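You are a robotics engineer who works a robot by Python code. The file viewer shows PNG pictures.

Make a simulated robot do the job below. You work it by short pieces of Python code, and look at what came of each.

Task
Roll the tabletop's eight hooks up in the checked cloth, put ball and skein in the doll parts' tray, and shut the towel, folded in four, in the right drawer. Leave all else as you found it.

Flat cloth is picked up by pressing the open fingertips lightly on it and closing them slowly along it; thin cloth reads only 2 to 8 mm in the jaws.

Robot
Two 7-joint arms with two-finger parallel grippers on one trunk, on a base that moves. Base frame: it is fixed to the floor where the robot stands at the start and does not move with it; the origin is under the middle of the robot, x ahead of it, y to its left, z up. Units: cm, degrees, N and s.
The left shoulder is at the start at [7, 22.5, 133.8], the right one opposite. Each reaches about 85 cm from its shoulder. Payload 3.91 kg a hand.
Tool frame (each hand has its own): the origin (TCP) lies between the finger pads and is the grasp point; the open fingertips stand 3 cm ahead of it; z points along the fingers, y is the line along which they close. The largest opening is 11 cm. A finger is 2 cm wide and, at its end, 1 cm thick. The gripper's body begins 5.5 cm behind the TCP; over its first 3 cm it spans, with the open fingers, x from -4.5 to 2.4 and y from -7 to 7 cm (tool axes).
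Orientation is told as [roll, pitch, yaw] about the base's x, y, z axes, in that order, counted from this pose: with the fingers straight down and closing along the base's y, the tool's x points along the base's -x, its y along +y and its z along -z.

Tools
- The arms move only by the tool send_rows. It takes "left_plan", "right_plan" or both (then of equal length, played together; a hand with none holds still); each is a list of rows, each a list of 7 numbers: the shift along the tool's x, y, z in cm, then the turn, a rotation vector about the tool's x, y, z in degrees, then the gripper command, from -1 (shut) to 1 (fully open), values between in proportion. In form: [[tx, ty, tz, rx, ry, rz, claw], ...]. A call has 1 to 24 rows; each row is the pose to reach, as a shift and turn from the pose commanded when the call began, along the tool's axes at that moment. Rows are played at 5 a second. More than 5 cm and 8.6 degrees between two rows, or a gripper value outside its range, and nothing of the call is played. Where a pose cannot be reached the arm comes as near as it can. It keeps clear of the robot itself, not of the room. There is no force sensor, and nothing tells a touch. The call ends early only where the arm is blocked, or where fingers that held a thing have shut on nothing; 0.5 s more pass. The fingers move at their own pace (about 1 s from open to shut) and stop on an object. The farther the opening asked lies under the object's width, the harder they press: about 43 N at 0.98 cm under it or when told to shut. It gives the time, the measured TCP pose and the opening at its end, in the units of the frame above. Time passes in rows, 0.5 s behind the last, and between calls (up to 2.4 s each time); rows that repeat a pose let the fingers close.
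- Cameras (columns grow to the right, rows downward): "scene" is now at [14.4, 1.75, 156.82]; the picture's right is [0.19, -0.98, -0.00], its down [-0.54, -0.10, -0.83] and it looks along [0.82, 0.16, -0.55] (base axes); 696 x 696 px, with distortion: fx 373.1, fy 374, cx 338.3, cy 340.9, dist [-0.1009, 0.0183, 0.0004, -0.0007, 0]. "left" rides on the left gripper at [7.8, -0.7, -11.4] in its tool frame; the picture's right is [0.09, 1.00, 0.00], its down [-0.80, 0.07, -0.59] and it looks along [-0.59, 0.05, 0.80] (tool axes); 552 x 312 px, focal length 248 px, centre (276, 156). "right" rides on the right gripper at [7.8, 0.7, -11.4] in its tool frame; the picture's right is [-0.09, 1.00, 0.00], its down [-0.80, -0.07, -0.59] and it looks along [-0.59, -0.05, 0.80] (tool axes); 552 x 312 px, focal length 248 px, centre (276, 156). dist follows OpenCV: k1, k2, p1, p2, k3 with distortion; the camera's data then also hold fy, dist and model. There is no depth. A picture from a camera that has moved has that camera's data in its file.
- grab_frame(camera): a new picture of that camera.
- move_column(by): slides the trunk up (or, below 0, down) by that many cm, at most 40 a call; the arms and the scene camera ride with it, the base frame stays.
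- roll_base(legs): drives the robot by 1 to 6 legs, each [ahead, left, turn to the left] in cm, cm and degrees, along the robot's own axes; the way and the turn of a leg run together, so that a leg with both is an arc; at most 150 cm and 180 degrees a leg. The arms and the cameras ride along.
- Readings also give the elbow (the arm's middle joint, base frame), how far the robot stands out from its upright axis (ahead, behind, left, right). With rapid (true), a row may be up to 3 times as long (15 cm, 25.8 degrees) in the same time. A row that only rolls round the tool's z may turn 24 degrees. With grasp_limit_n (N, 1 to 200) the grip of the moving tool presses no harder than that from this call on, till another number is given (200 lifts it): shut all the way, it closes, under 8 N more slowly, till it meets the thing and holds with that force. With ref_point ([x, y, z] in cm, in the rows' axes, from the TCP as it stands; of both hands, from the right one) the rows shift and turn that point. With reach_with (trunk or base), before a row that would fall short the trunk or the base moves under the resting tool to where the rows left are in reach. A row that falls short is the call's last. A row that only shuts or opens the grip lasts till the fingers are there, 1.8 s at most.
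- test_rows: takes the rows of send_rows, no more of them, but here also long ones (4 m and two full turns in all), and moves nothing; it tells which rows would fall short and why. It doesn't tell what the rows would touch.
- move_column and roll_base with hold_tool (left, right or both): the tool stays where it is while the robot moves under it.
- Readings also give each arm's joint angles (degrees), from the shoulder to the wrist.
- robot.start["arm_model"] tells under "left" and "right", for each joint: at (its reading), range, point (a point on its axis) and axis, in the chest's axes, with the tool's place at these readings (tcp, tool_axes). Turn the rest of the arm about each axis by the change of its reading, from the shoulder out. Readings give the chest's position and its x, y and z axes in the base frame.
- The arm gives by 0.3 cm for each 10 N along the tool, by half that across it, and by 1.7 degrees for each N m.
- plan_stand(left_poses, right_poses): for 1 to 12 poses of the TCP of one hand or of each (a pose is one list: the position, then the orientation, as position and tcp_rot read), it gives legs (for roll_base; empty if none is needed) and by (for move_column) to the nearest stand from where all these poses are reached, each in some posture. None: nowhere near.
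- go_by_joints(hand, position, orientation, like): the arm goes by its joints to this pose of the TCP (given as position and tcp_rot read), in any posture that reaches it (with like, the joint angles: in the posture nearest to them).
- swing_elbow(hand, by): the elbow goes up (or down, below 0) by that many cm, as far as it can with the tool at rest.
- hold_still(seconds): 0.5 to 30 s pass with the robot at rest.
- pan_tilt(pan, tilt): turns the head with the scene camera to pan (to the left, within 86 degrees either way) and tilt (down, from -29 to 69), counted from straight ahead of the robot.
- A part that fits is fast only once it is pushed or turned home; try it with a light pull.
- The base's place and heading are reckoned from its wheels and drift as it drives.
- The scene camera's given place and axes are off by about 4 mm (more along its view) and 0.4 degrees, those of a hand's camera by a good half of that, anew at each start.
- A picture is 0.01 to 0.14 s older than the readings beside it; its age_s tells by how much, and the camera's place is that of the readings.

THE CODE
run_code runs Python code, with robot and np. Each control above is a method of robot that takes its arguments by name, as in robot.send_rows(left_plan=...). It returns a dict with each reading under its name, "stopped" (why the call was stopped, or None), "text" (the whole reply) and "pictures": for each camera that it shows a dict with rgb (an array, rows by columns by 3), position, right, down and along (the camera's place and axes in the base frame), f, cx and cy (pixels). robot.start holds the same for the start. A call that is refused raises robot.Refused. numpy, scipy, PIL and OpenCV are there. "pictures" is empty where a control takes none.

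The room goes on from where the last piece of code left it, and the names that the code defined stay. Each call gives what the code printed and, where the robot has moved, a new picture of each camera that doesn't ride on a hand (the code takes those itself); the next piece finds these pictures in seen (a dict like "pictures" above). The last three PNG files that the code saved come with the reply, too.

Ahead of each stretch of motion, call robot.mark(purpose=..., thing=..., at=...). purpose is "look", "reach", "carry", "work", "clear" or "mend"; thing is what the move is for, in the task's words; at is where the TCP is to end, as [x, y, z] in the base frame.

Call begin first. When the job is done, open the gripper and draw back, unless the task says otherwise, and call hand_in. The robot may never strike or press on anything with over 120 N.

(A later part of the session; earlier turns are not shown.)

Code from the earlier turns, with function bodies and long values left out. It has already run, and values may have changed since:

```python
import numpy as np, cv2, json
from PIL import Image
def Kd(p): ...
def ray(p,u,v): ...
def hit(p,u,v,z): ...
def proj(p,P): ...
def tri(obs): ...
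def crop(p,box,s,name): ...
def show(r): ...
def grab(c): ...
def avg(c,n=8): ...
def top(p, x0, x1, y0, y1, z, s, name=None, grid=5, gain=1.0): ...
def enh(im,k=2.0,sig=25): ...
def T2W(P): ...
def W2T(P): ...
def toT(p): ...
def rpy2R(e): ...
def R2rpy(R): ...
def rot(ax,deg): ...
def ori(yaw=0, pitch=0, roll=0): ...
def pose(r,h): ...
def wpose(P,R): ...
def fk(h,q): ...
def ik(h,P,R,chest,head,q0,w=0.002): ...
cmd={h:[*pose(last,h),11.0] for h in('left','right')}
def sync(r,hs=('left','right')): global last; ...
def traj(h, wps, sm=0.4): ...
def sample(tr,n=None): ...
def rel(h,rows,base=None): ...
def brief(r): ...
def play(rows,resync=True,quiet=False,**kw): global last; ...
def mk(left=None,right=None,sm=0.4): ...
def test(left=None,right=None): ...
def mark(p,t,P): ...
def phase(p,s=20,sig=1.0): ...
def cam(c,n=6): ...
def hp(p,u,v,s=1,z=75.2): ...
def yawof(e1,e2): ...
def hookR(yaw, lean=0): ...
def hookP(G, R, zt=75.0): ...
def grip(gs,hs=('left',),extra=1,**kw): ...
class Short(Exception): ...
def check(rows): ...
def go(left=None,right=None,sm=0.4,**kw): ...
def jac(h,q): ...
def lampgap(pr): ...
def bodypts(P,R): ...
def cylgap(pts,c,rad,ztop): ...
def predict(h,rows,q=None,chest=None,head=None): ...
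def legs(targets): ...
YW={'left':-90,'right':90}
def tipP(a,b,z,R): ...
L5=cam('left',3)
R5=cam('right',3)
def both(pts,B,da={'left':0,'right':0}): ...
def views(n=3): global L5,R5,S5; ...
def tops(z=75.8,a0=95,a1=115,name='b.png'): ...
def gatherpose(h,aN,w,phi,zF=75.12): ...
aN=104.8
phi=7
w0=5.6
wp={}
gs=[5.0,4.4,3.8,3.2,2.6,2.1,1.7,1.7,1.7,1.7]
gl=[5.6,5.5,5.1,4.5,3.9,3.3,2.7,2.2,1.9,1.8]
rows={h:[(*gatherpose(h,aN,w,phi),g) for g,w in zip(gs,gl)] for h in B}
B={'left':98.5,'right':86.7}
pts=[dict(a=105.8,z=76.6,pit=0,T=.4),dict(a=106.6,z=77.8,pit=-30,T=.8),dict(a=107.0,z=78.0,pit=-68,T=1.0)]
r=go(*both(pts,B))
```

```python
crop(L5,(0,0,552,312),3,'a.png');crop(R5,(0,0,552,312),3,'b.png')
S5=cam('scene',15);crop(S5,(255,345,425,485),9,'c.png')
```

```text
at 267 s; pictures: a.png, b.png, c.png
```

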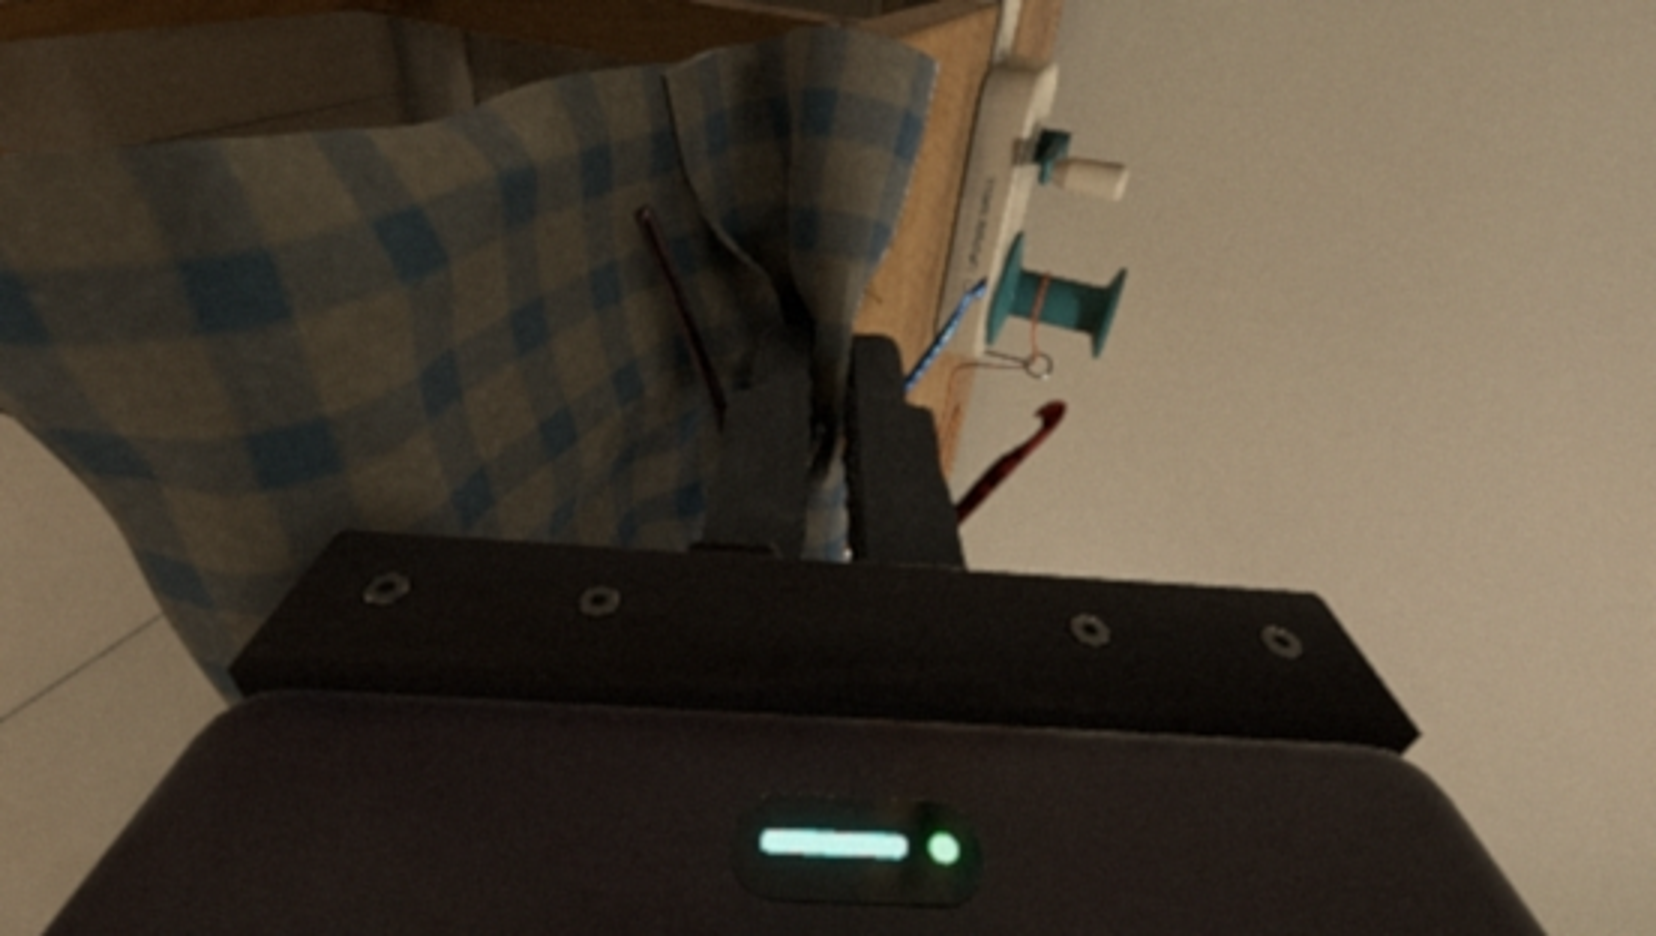

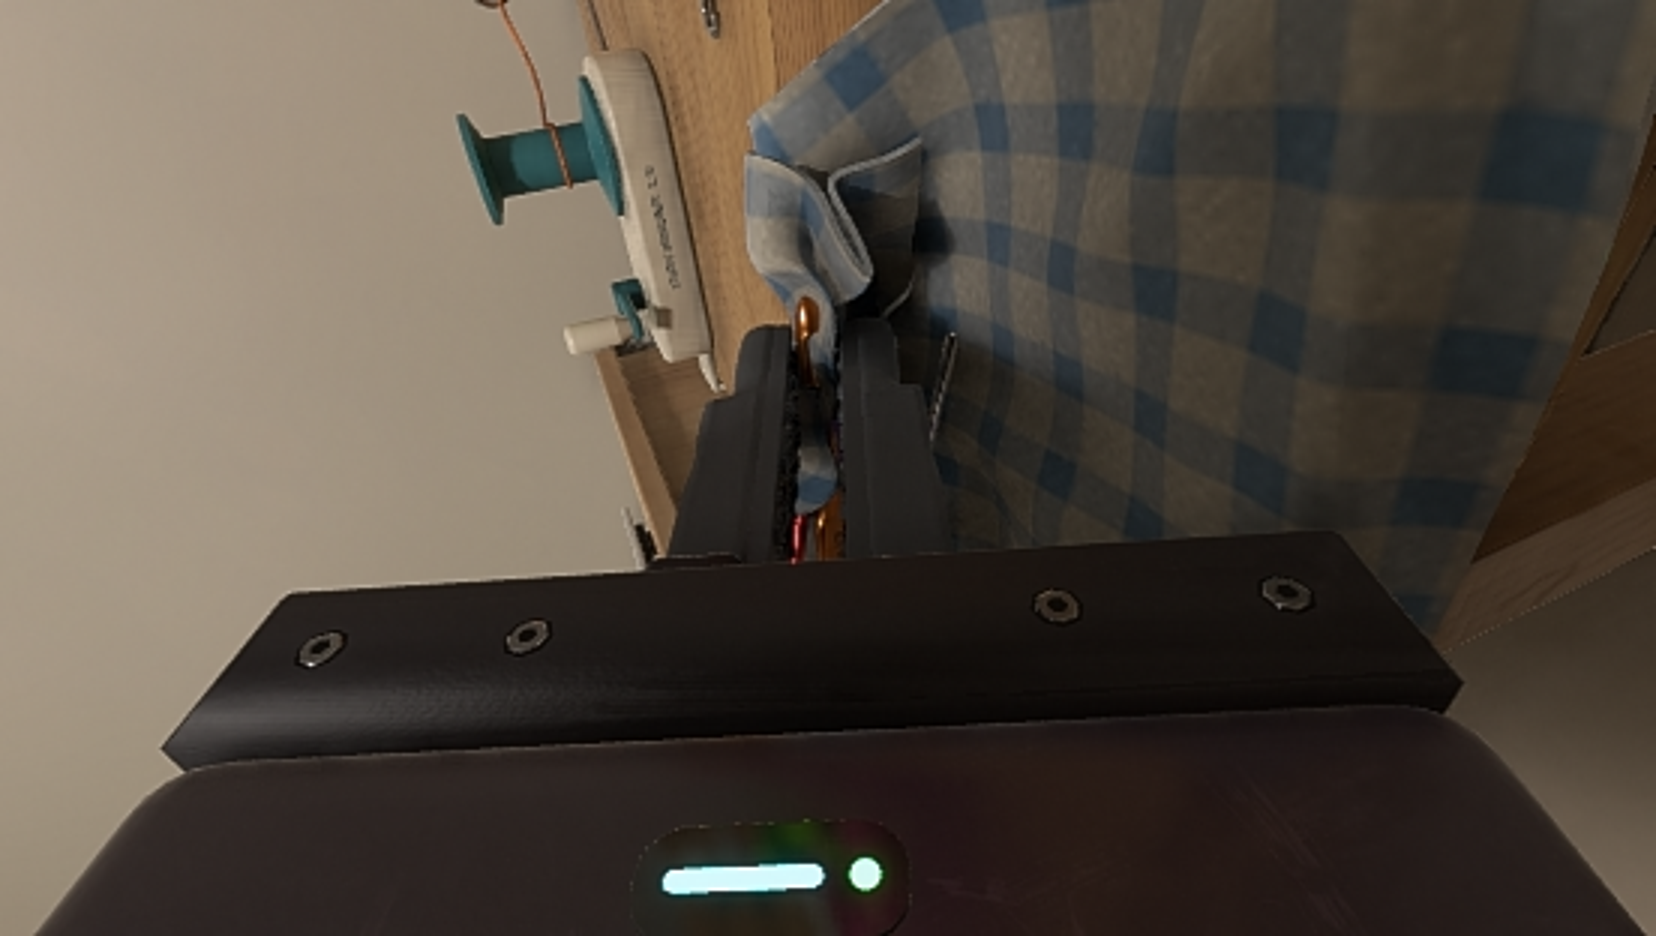

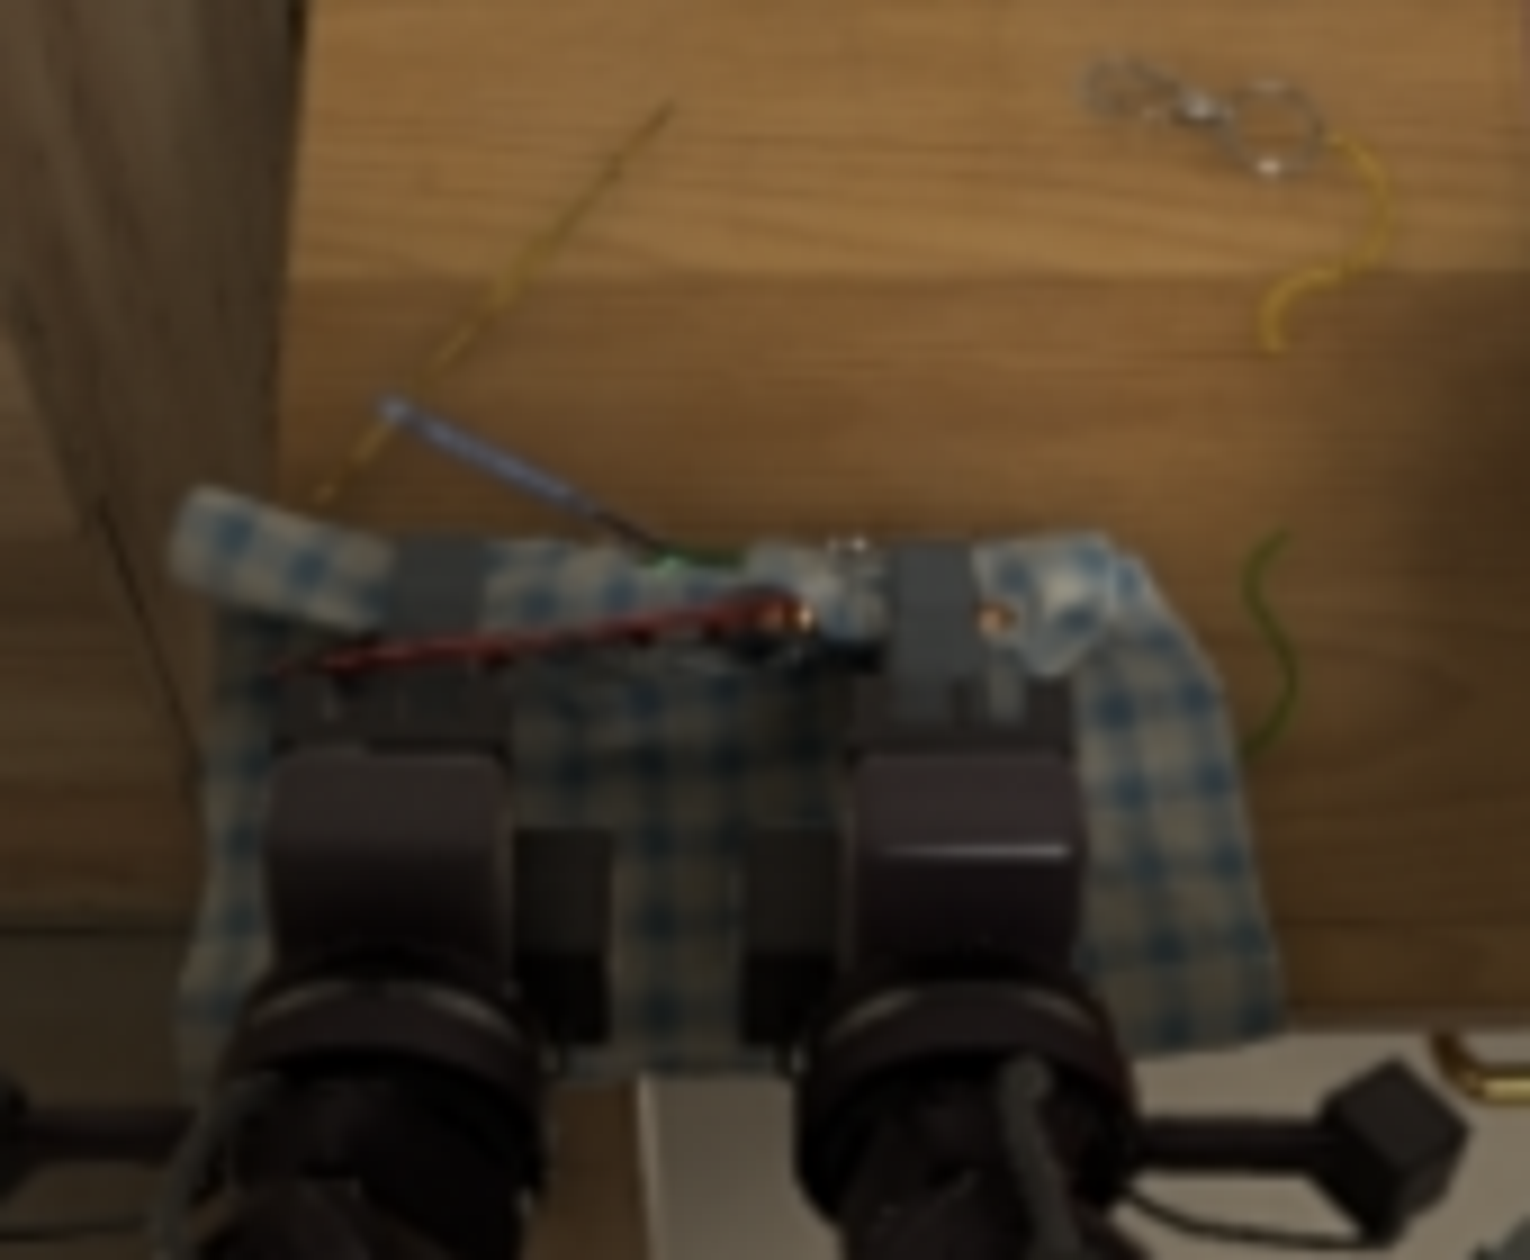

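```python
print('blue end',tri([(S5,255+390/9,345+408/9),(L5,985/3,280/3)]),'red end',tri([(S5,255+268/9,345+672/9),(L5,1060/3,405/3)]))
B={'left':98.0,'right':86.3}
mark('mend','hooks',[107.5,92.2,79.5])
r=go(*both([dict(a=109.8,z=77.6,pit=-52,T=1.0)],B),quiet=True)
r=grip([1.3,1.8],hs=('left','right'),extra=0);views()
crop(S5,(255,345,425,485),7,'c.png')
```

```text
blue end (array([110.5 ,  99.96,  80.75]), [0.23813677270888653, 0.23813677270893382]) red end (array([102.74, 101.77,  83.14]), [0.43264071526293296, 0.43264071526292575])
left [107.51  98.27  79.38] rpy [ 51.7   0.4 -89.7] w 1.77 q [33.2, 27.9, -102.0, 87.1, 45.1, -55.3, -27.8] elb [ 83. 126. 108.]
right [107.48  86.01  79.47] rpy [-52.    0.8  89.7] w 1.58 q [44.6, 25.0, -115.8, 87.1, 39.9, -62.5, -12.2] elb [ 88.  58. 111.]
t 270.0 chest [ 62.04  91.62 131.45] head 0.0 stopped None
at 271 s; pictures: scene, a.png, c.png
```

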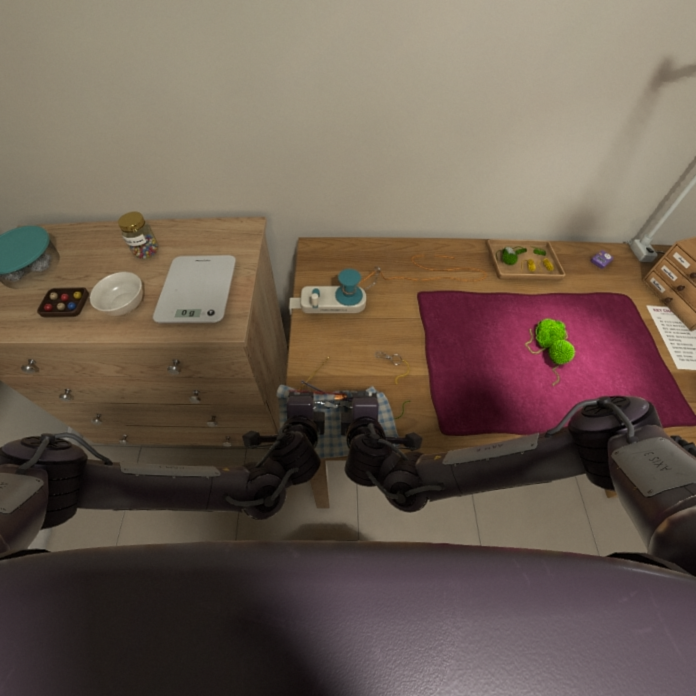

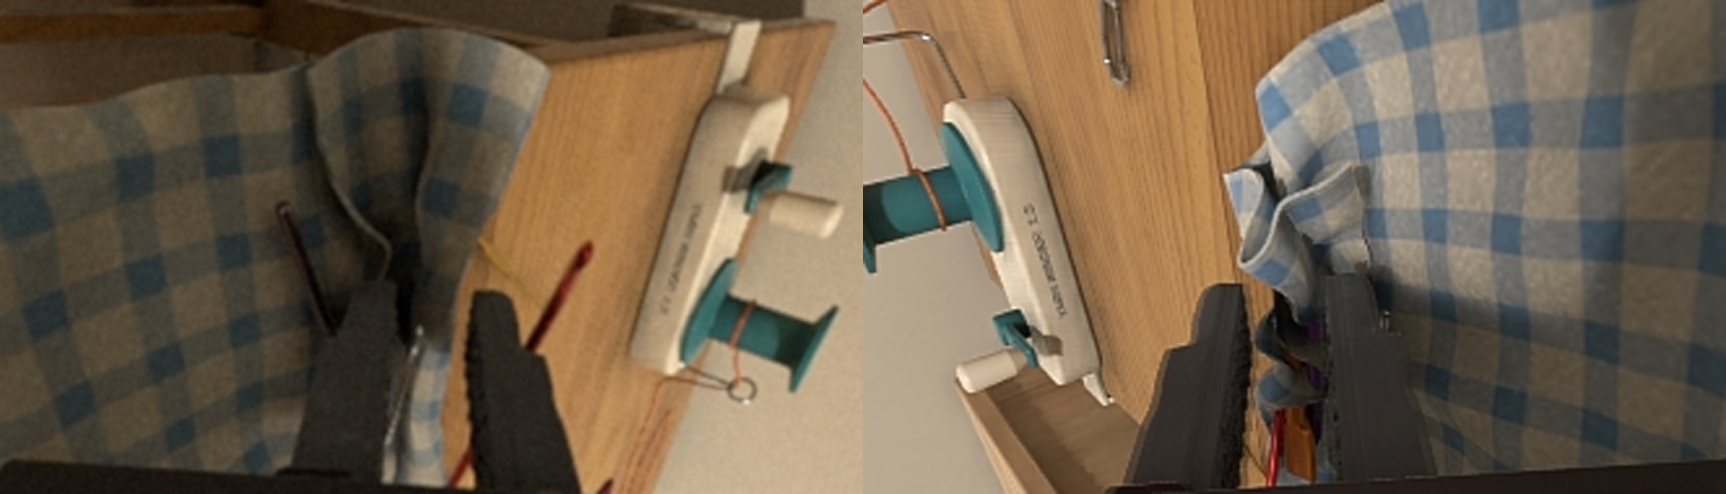

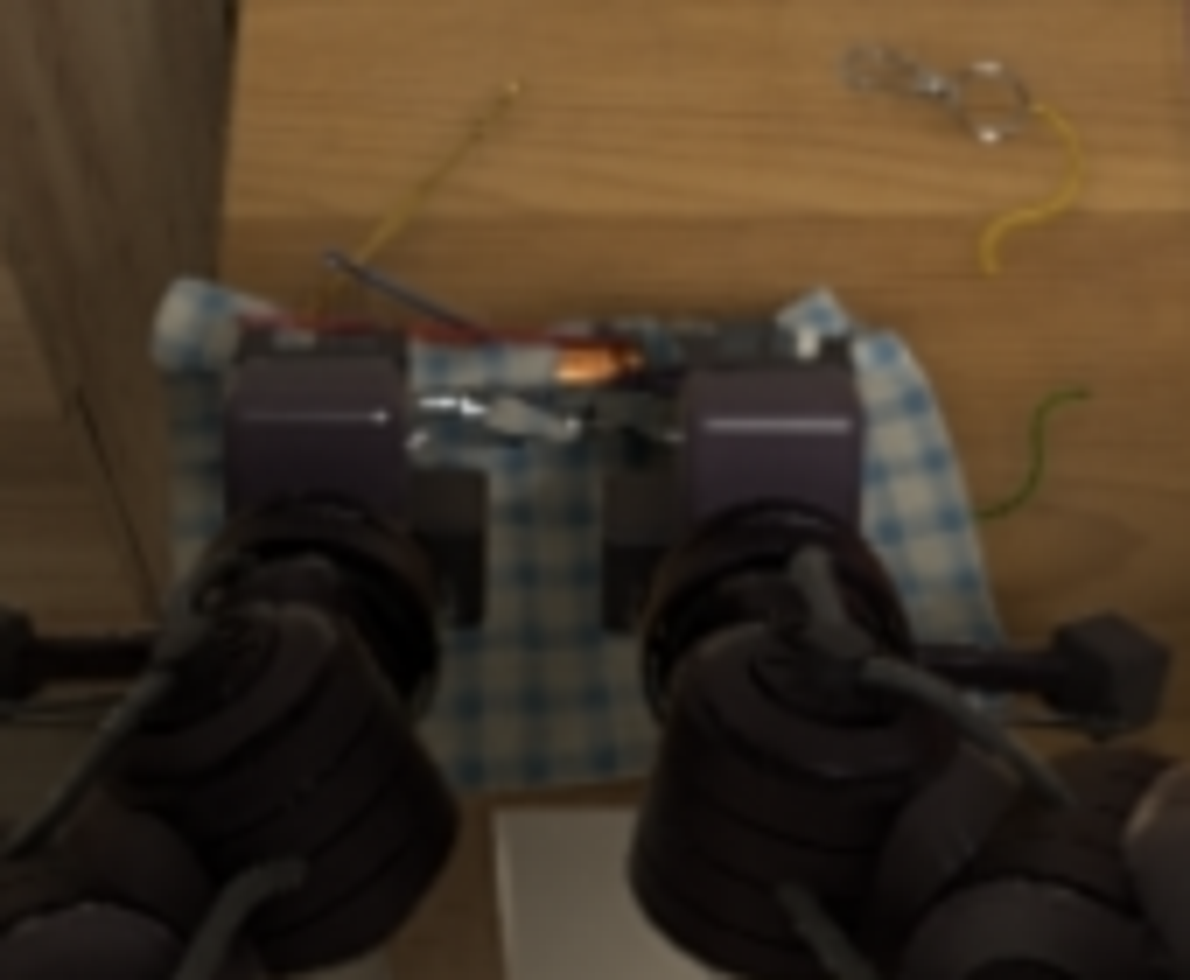

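```python
mark('mend','hooks',[110,92.2,86])
r=go(*both([dict(a=110.3,z=76.9,pit=-28,T=.9),dict(a=110.3,z=76.8,pit=-12,g=3.0,T=.6),dict(a=109.6,z=80.5,pit=-8,g=3.4,T=.9)],B),quiet=True)
views()
B3={'left':104,'right':80}
r=go(*both([dict(a=109.5,z=85,pit=-8,g=7,T=1.0)],B3))
L5=cam('left',4);R5=cam('right',4);S5=cam('scene',10)
crop(L5,(0,0,552,312),3,'a.png');crop(R5,(0,0,552,312),3,'b.png');top(S5,92,128,72,110,75.5,30,'c.png',grid=2,gain=1.4)
```

```text
left [109.02 104.    87.94] rpy [  7.9   0.  -90. ] w 7.04 q [6.4, -4.7, -2.6, 94.7, -55.6, -95.7, -32.0] elb [ 74. 112. 102.]
right [109.03  80.01  87.98] rpy [-7.9  0.1 89.7] w 7.01 q [9.0, -6.7, -0.6, 91.7, -68.8, -97.4, -20.3] elb [ 75.  73. 102.]
t 276.0 chest [ 62.05  91.61 131.43] head 0.0 stopped None
at 276 s; pictures: scene, a.png, b.png, c.png
```

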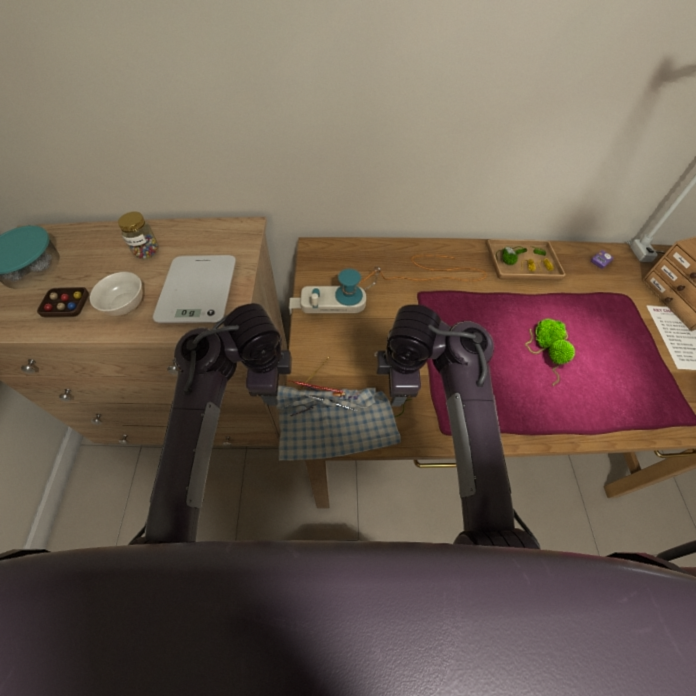

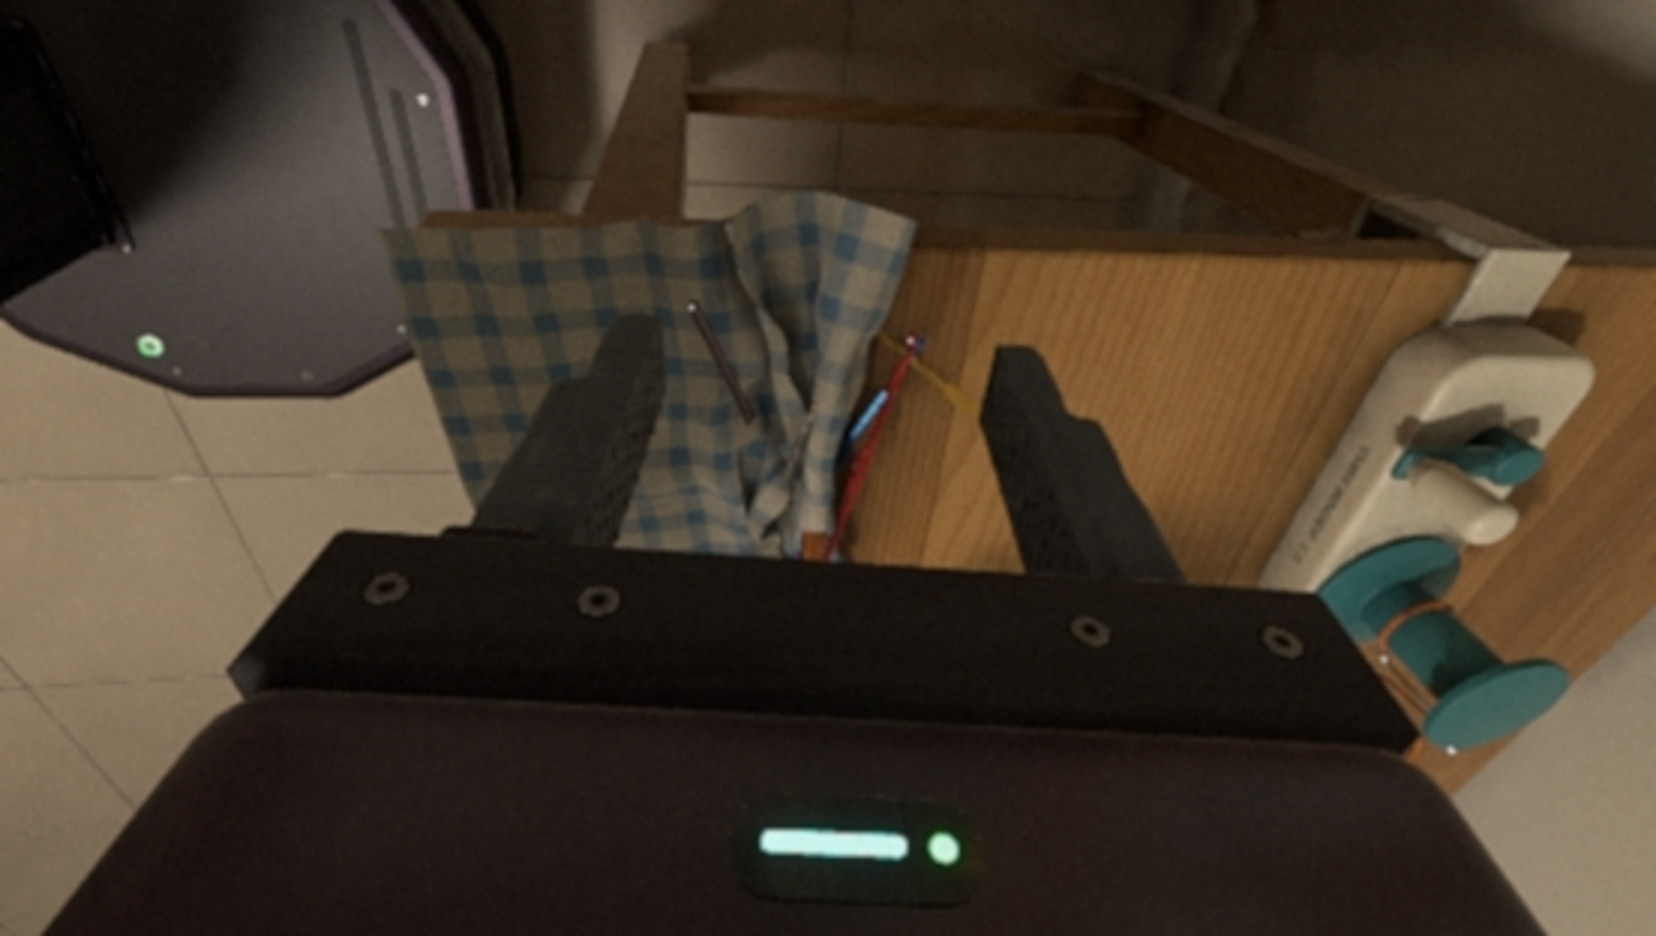

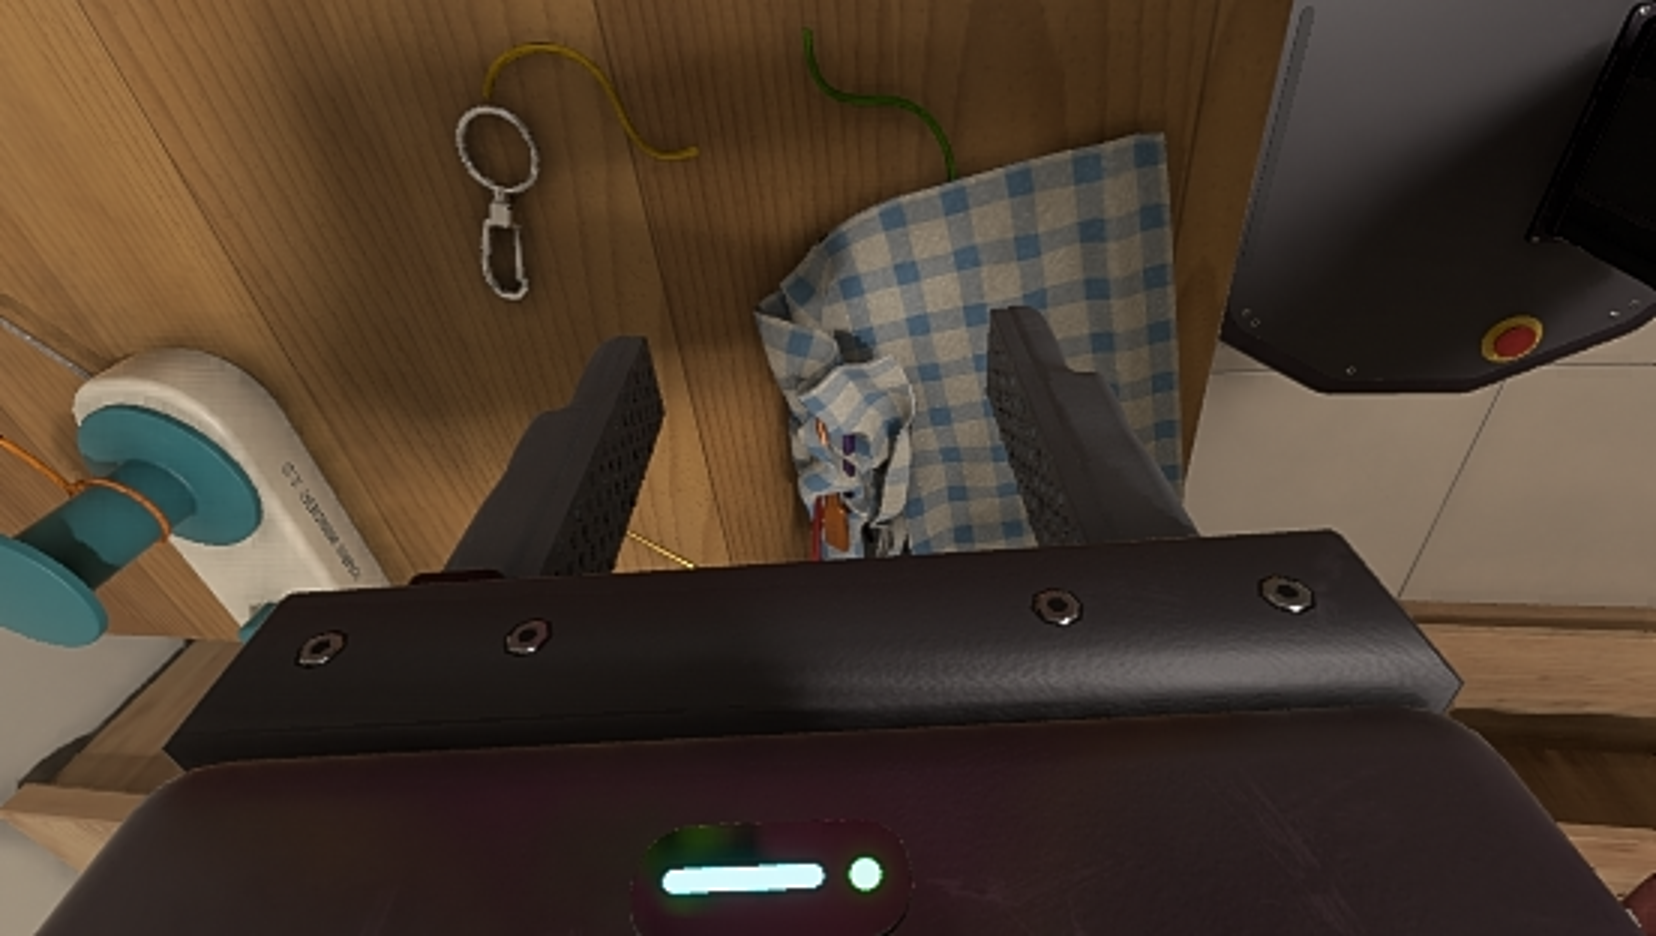

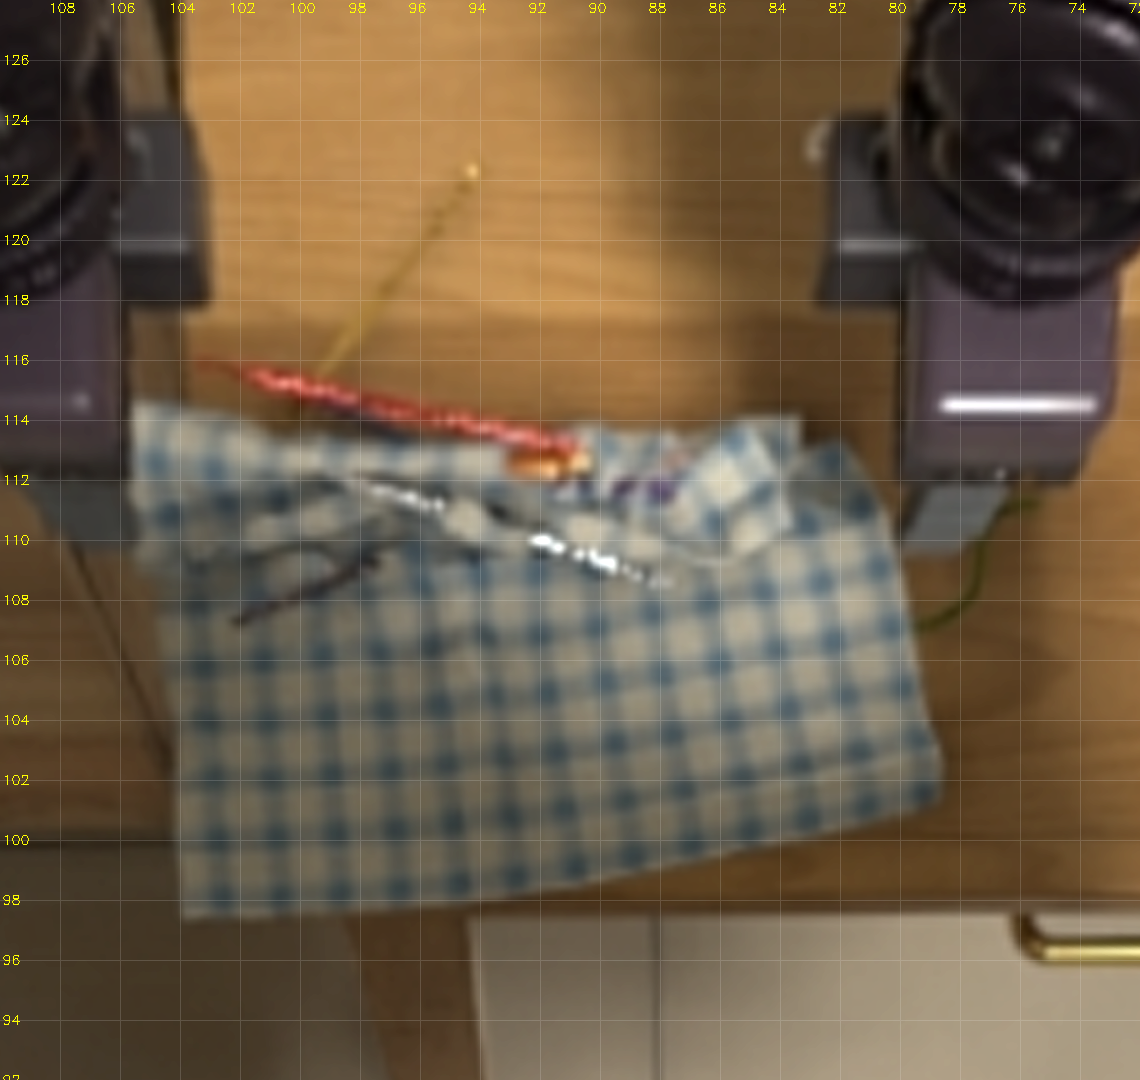

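```python
L5=cam('left',12);S5=cam('scene',20)
def sp(p,a,b,z=75.5): return tuple(proj(p,[a,b,z])[0])
print('red head',tri([(S5,*sp(S5,116,103.6)),(L5,912/3,340/3)]))
print('red entry',tri([(S5,*sp(S5,113.2,90.5)),(R5,818/3,497/3)]))
print('grey end',tri([(S5,*sp(S5,107.2,102.2)),(L5,692/3,305/3)]))
print('grey entry',tri([(S5,*sp(S5,109.4,97.3)),(L5,752/3,420/3)]))
print('orange rest',tri([(S5,*sp(S5,112.5,93.1)),(L5,815/3,533/3),(R5,838/3,550/3)]))
def zoom(p,box,s,name,g=1.6):
    q=dict(p);q['rgb']=np.clip(p['rgb']*g,0,255).astype(np.uint8);crop(q,box,s,name)
zoom(L5,(210,50,350,195),8,'a.png',1.9);zoom(R5,(230,80,350,195),9,'b.png',1.4);zoom(S5,(270,350,410,440),11,'c.png',1.3)
```

```text
red head (array([112.61, 102.74,  81.26]), [0.211820375369144, 0.2118203753691509])
red entry (array([112.03,  90.43,  77.09]), [0.3323646795758266, 0.3323646795758182])
grey end (array([106.42, 101.94,  77.33]), [0.013349449714336067, 0.013349449714320324])
grey entry (array([108.59,  97.27,  76.88]), [0.17750690413045997, 0.17750690413044667])
orange rest (array([111.14,  92.79,  77.66]), [0.3669006828320601, 0.2039381519498397, 0.2466167801851048])
at 276 s; pictures: a.png, b.png, c.png
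```

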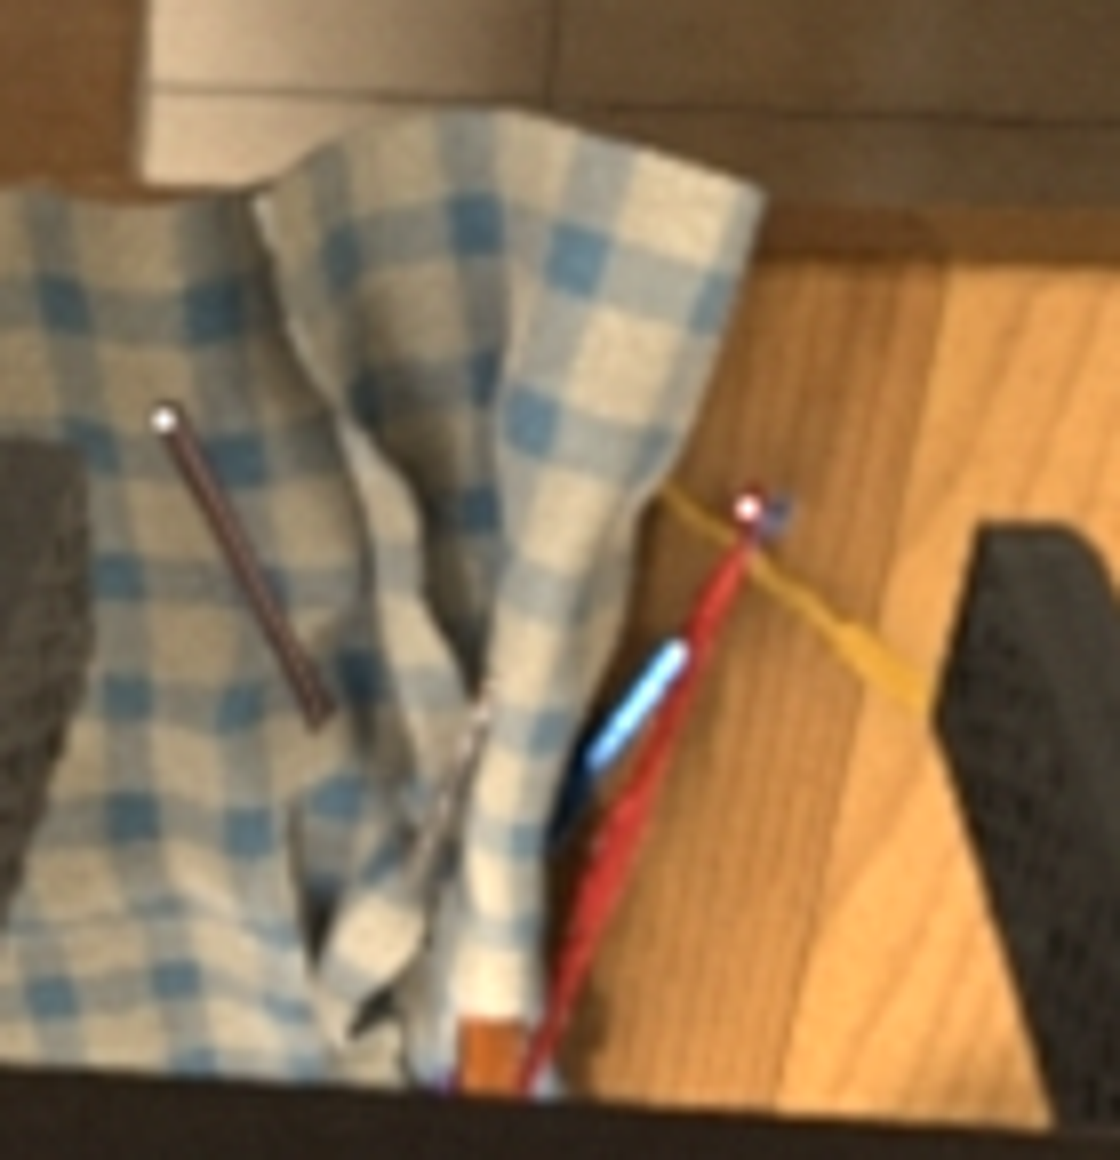

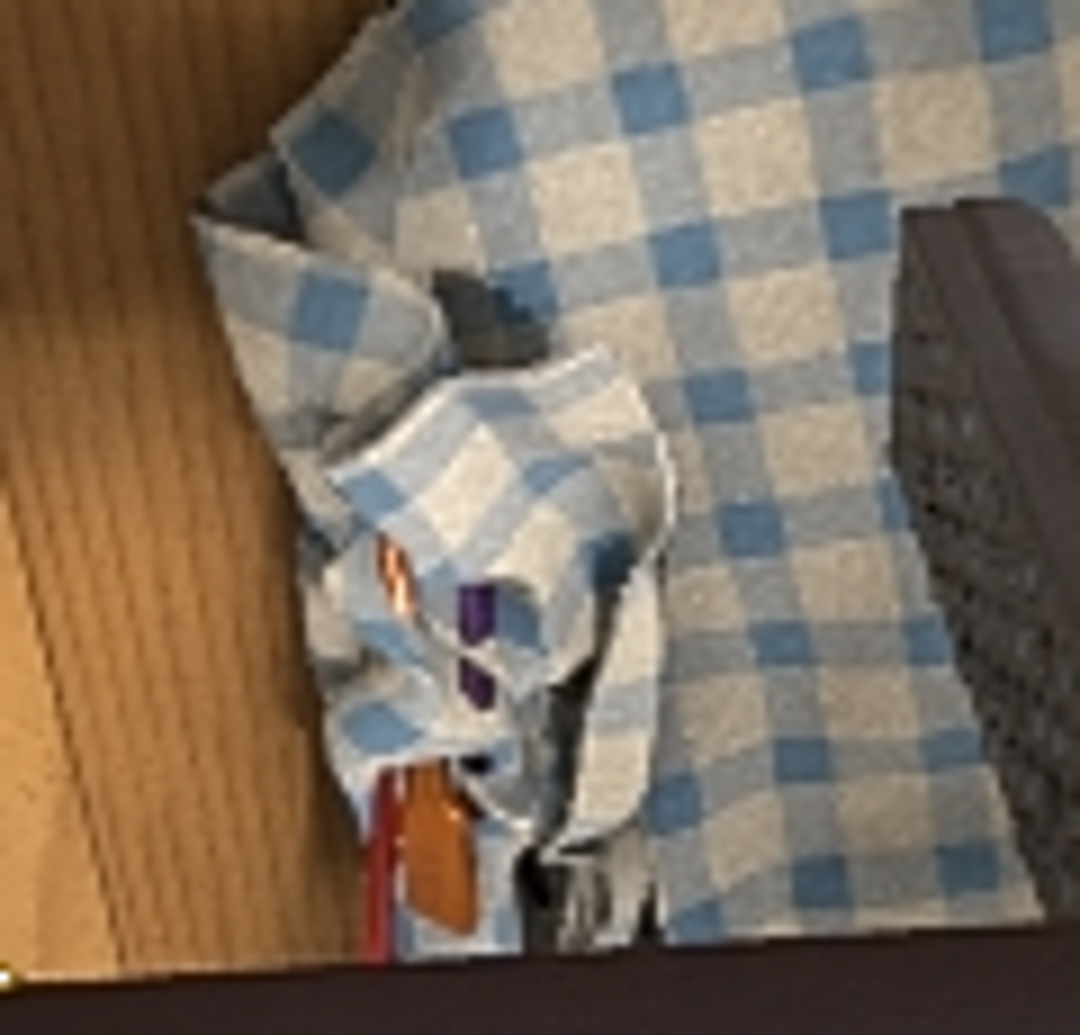

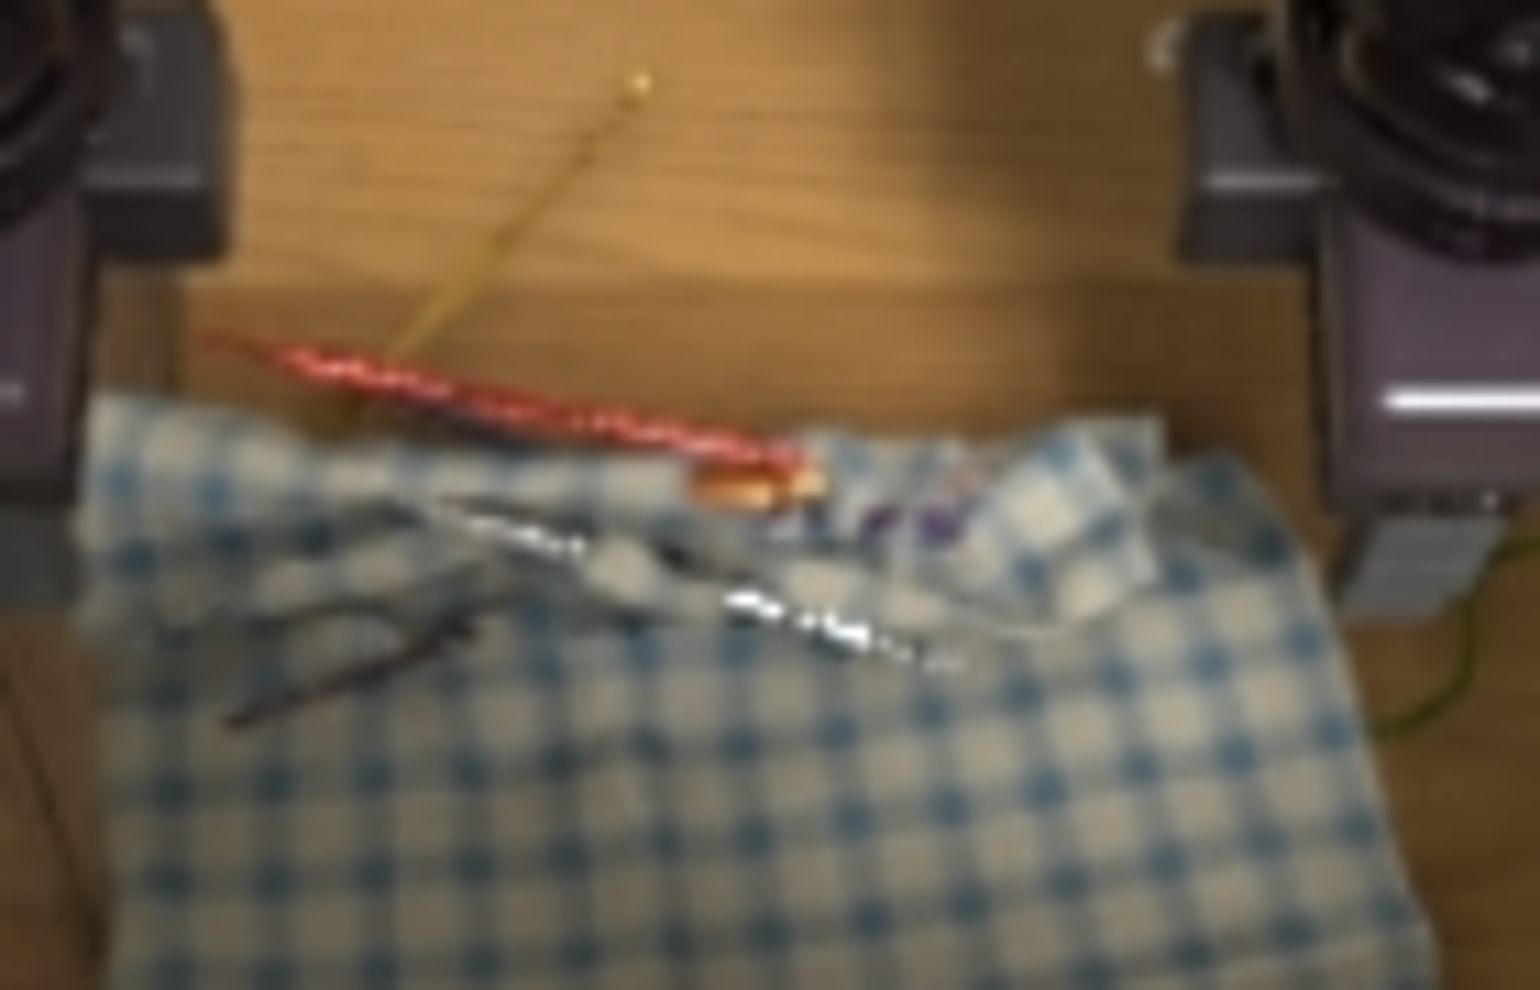

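```python
print('blob',[hp(R5,230+u/9,80+v/9,1,z) for u,v,z in((195,215,75.8),(600,352,77),(330,470,77),(385,535,77.5),(475,590,77.5))])
d=np.array([.046,.946,.32]);Gr=np.array([112.0,90.4,77.1])+d*7.6;print(Gr)
Rl=ori(-92.8);Rr_=ori(90)
mark('mend','red hook',Gr+[0,0,2.6])
r=go([dict(p=Gr+[0,0,5.2],R=Rl,g=2.4,T=1.0),dict(T=.5)],[dict(p=[111,83.2,82.5],R=Rr_,g=6,T=.9),dict(p=[111,83.2,78.1],T=.6)],resync=False)
r=grip([3.5,1.8,0],hs=('right',),grasp_limit_n=25);sync(r,['left']);views()
```

```text
blob [array([113.39,  83.01,  75.8 ]), array([108.66,  84.24,  77.  ]), array([111.91,  85.74,  77.  ]), array([111.24,  86.33,  77.5 ]), array([110.23,  87.11,  77.5 ])]
[112.35  97.59  79.53]
left [112.46  97.54  84.82] rpy [ -0.1   0.  -92.6] w 2.6 q [19.9, -7.0, -10.2, 71.8, -49.3, -94.0, -31.5] elb [ 81. 110. 104.]
right [110.97  83.35  78.13] rpy [ 0.1 -0.3 90.1] w 6.11 q [21.1, 2.4, -19.8, 63.8, -53.3, -78.3, -19.5] elb [ 81.  69. 104.]
t 279.2 chest [ 62.12  91.58 131.43] head 0.0 stopped None
left [112.46  97.54  84.77] rpy [ -0.2   0.  -92.6] w 2.29 q [19.9, -7.0, -10.3, 71.7, -49.2, -93.9, -31.5] elb [ 81. 110. 104.]
right [110.97  83.34  78.14] rpy [-0.1 -0.2 90. ] w 0.34 q [21.1, 2.5, -20.0, 64.0, -53.1, -78.3, -19.4] elb [ 81.  69. 104.]
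t 282.6 chest [ 62.13  91.59 131.43] head 0.0 stopped None
at 284 s; pictures: scene, a.png, c.png
```

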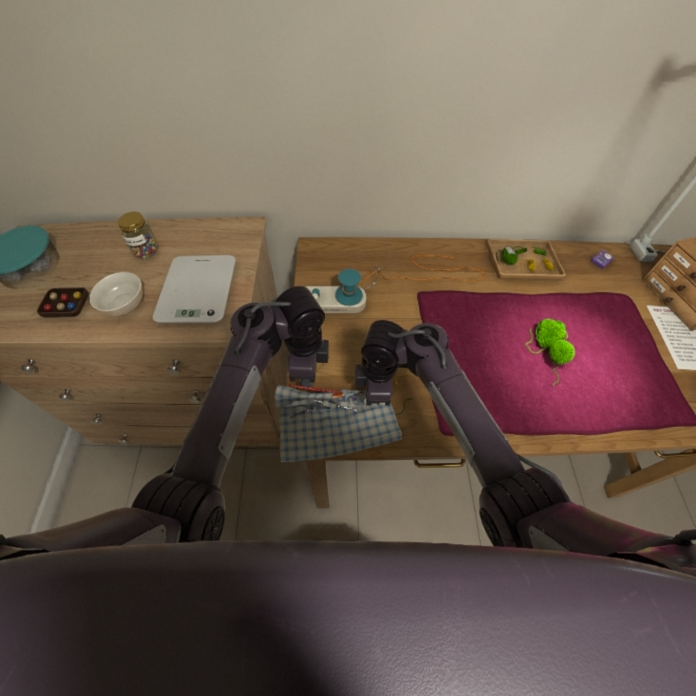

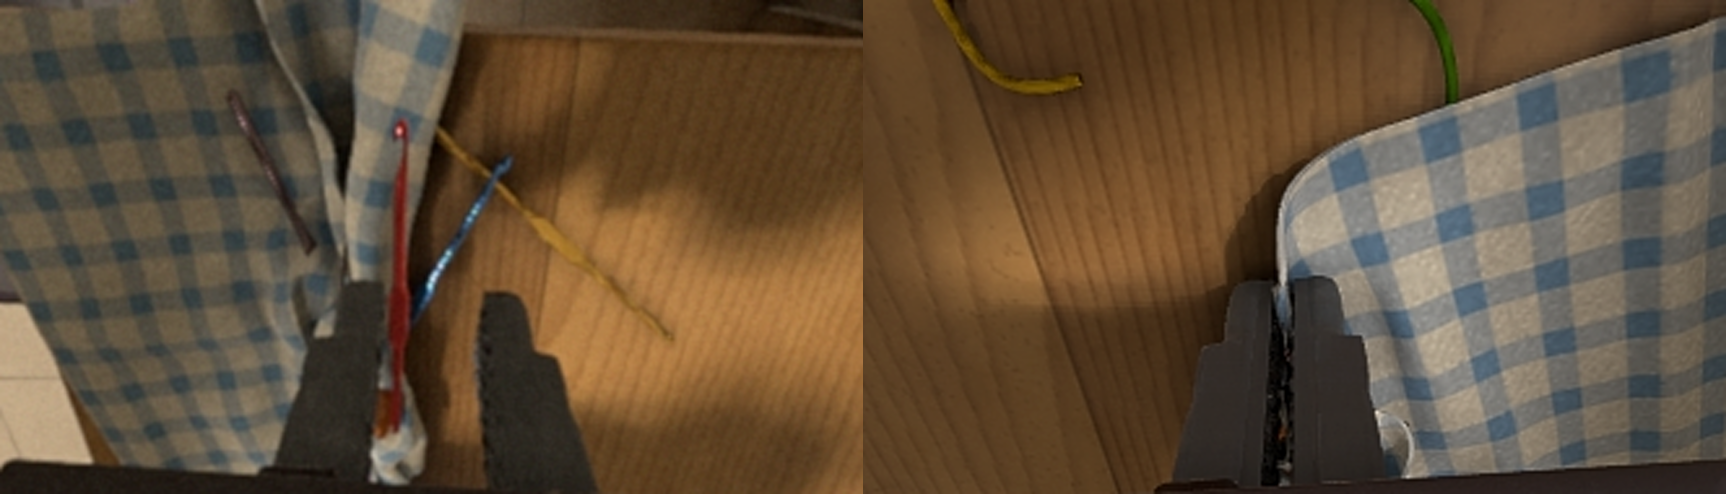

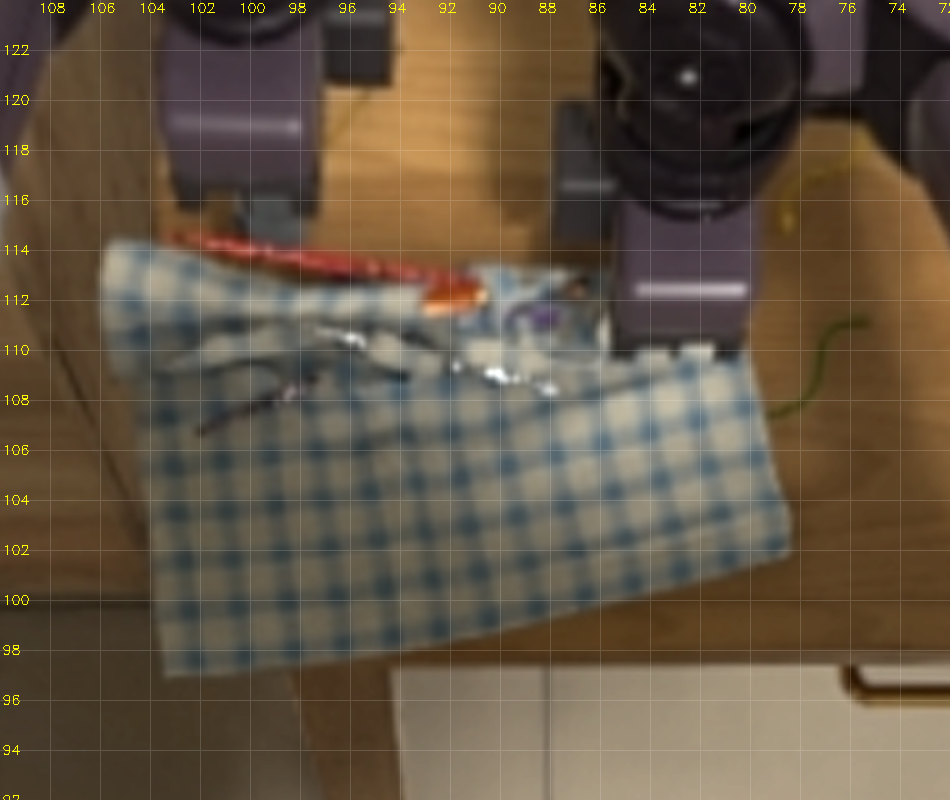

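```python
def lv(u,v): return (110+(u+.5)/2.6-.5,(v+.5)/2.6-.5)
def rv(u,v): return (110+(u-863+.5)/2.6-.5,(v+.5)/2.6-.5)
H1,e=tri([(S5,*sp(S5,114.6,103.3,76)),(L5,*lv(401,123))]);print(H1,e)
E1,e=tri([(S5,*sp(S5,112.6,90.7,76)),(L5,*lv(395,425))]);print(E1,e)
d=(H1-E1)/np.linalg.norm(H1-E1);Gr=E1+d*8.3;print(d,Gr)
# put the grip on the hand camera's ray through the shaft
u,v=proj(L5,Gr)[0];print('proj',(u-110)*2.6,v*2.6)
Rl=ori(yawof(H1,E1));P=Gr+[0,0,2.3]
mark('mend','red hook',P)
r=go([dict(p=P+[0,0,1.5],R=Rl,g=2.0,T=.4),dict(p=P,T=.4)],resync=False,quiet=True)
r=grip([0],grasp_limit_n=40,quiet=True);print(r['left_width'])
if r['left_width']>.1:
    r=go([dict(p=P+d*4.5,v=2.5)]);views()
```

```text
[111.56 102.3   81.87] [0.12161467299107817, 0.12161467299106334]
[111.52  90.83  77.79] [0.1893866955283192, 0.18938669552832824]
[0.   0.94 0.34] [111.55  98.64  80.57]
proj 397.54620780988466 256.8404292819296
0.0
at 286 s; pictures: scene
```

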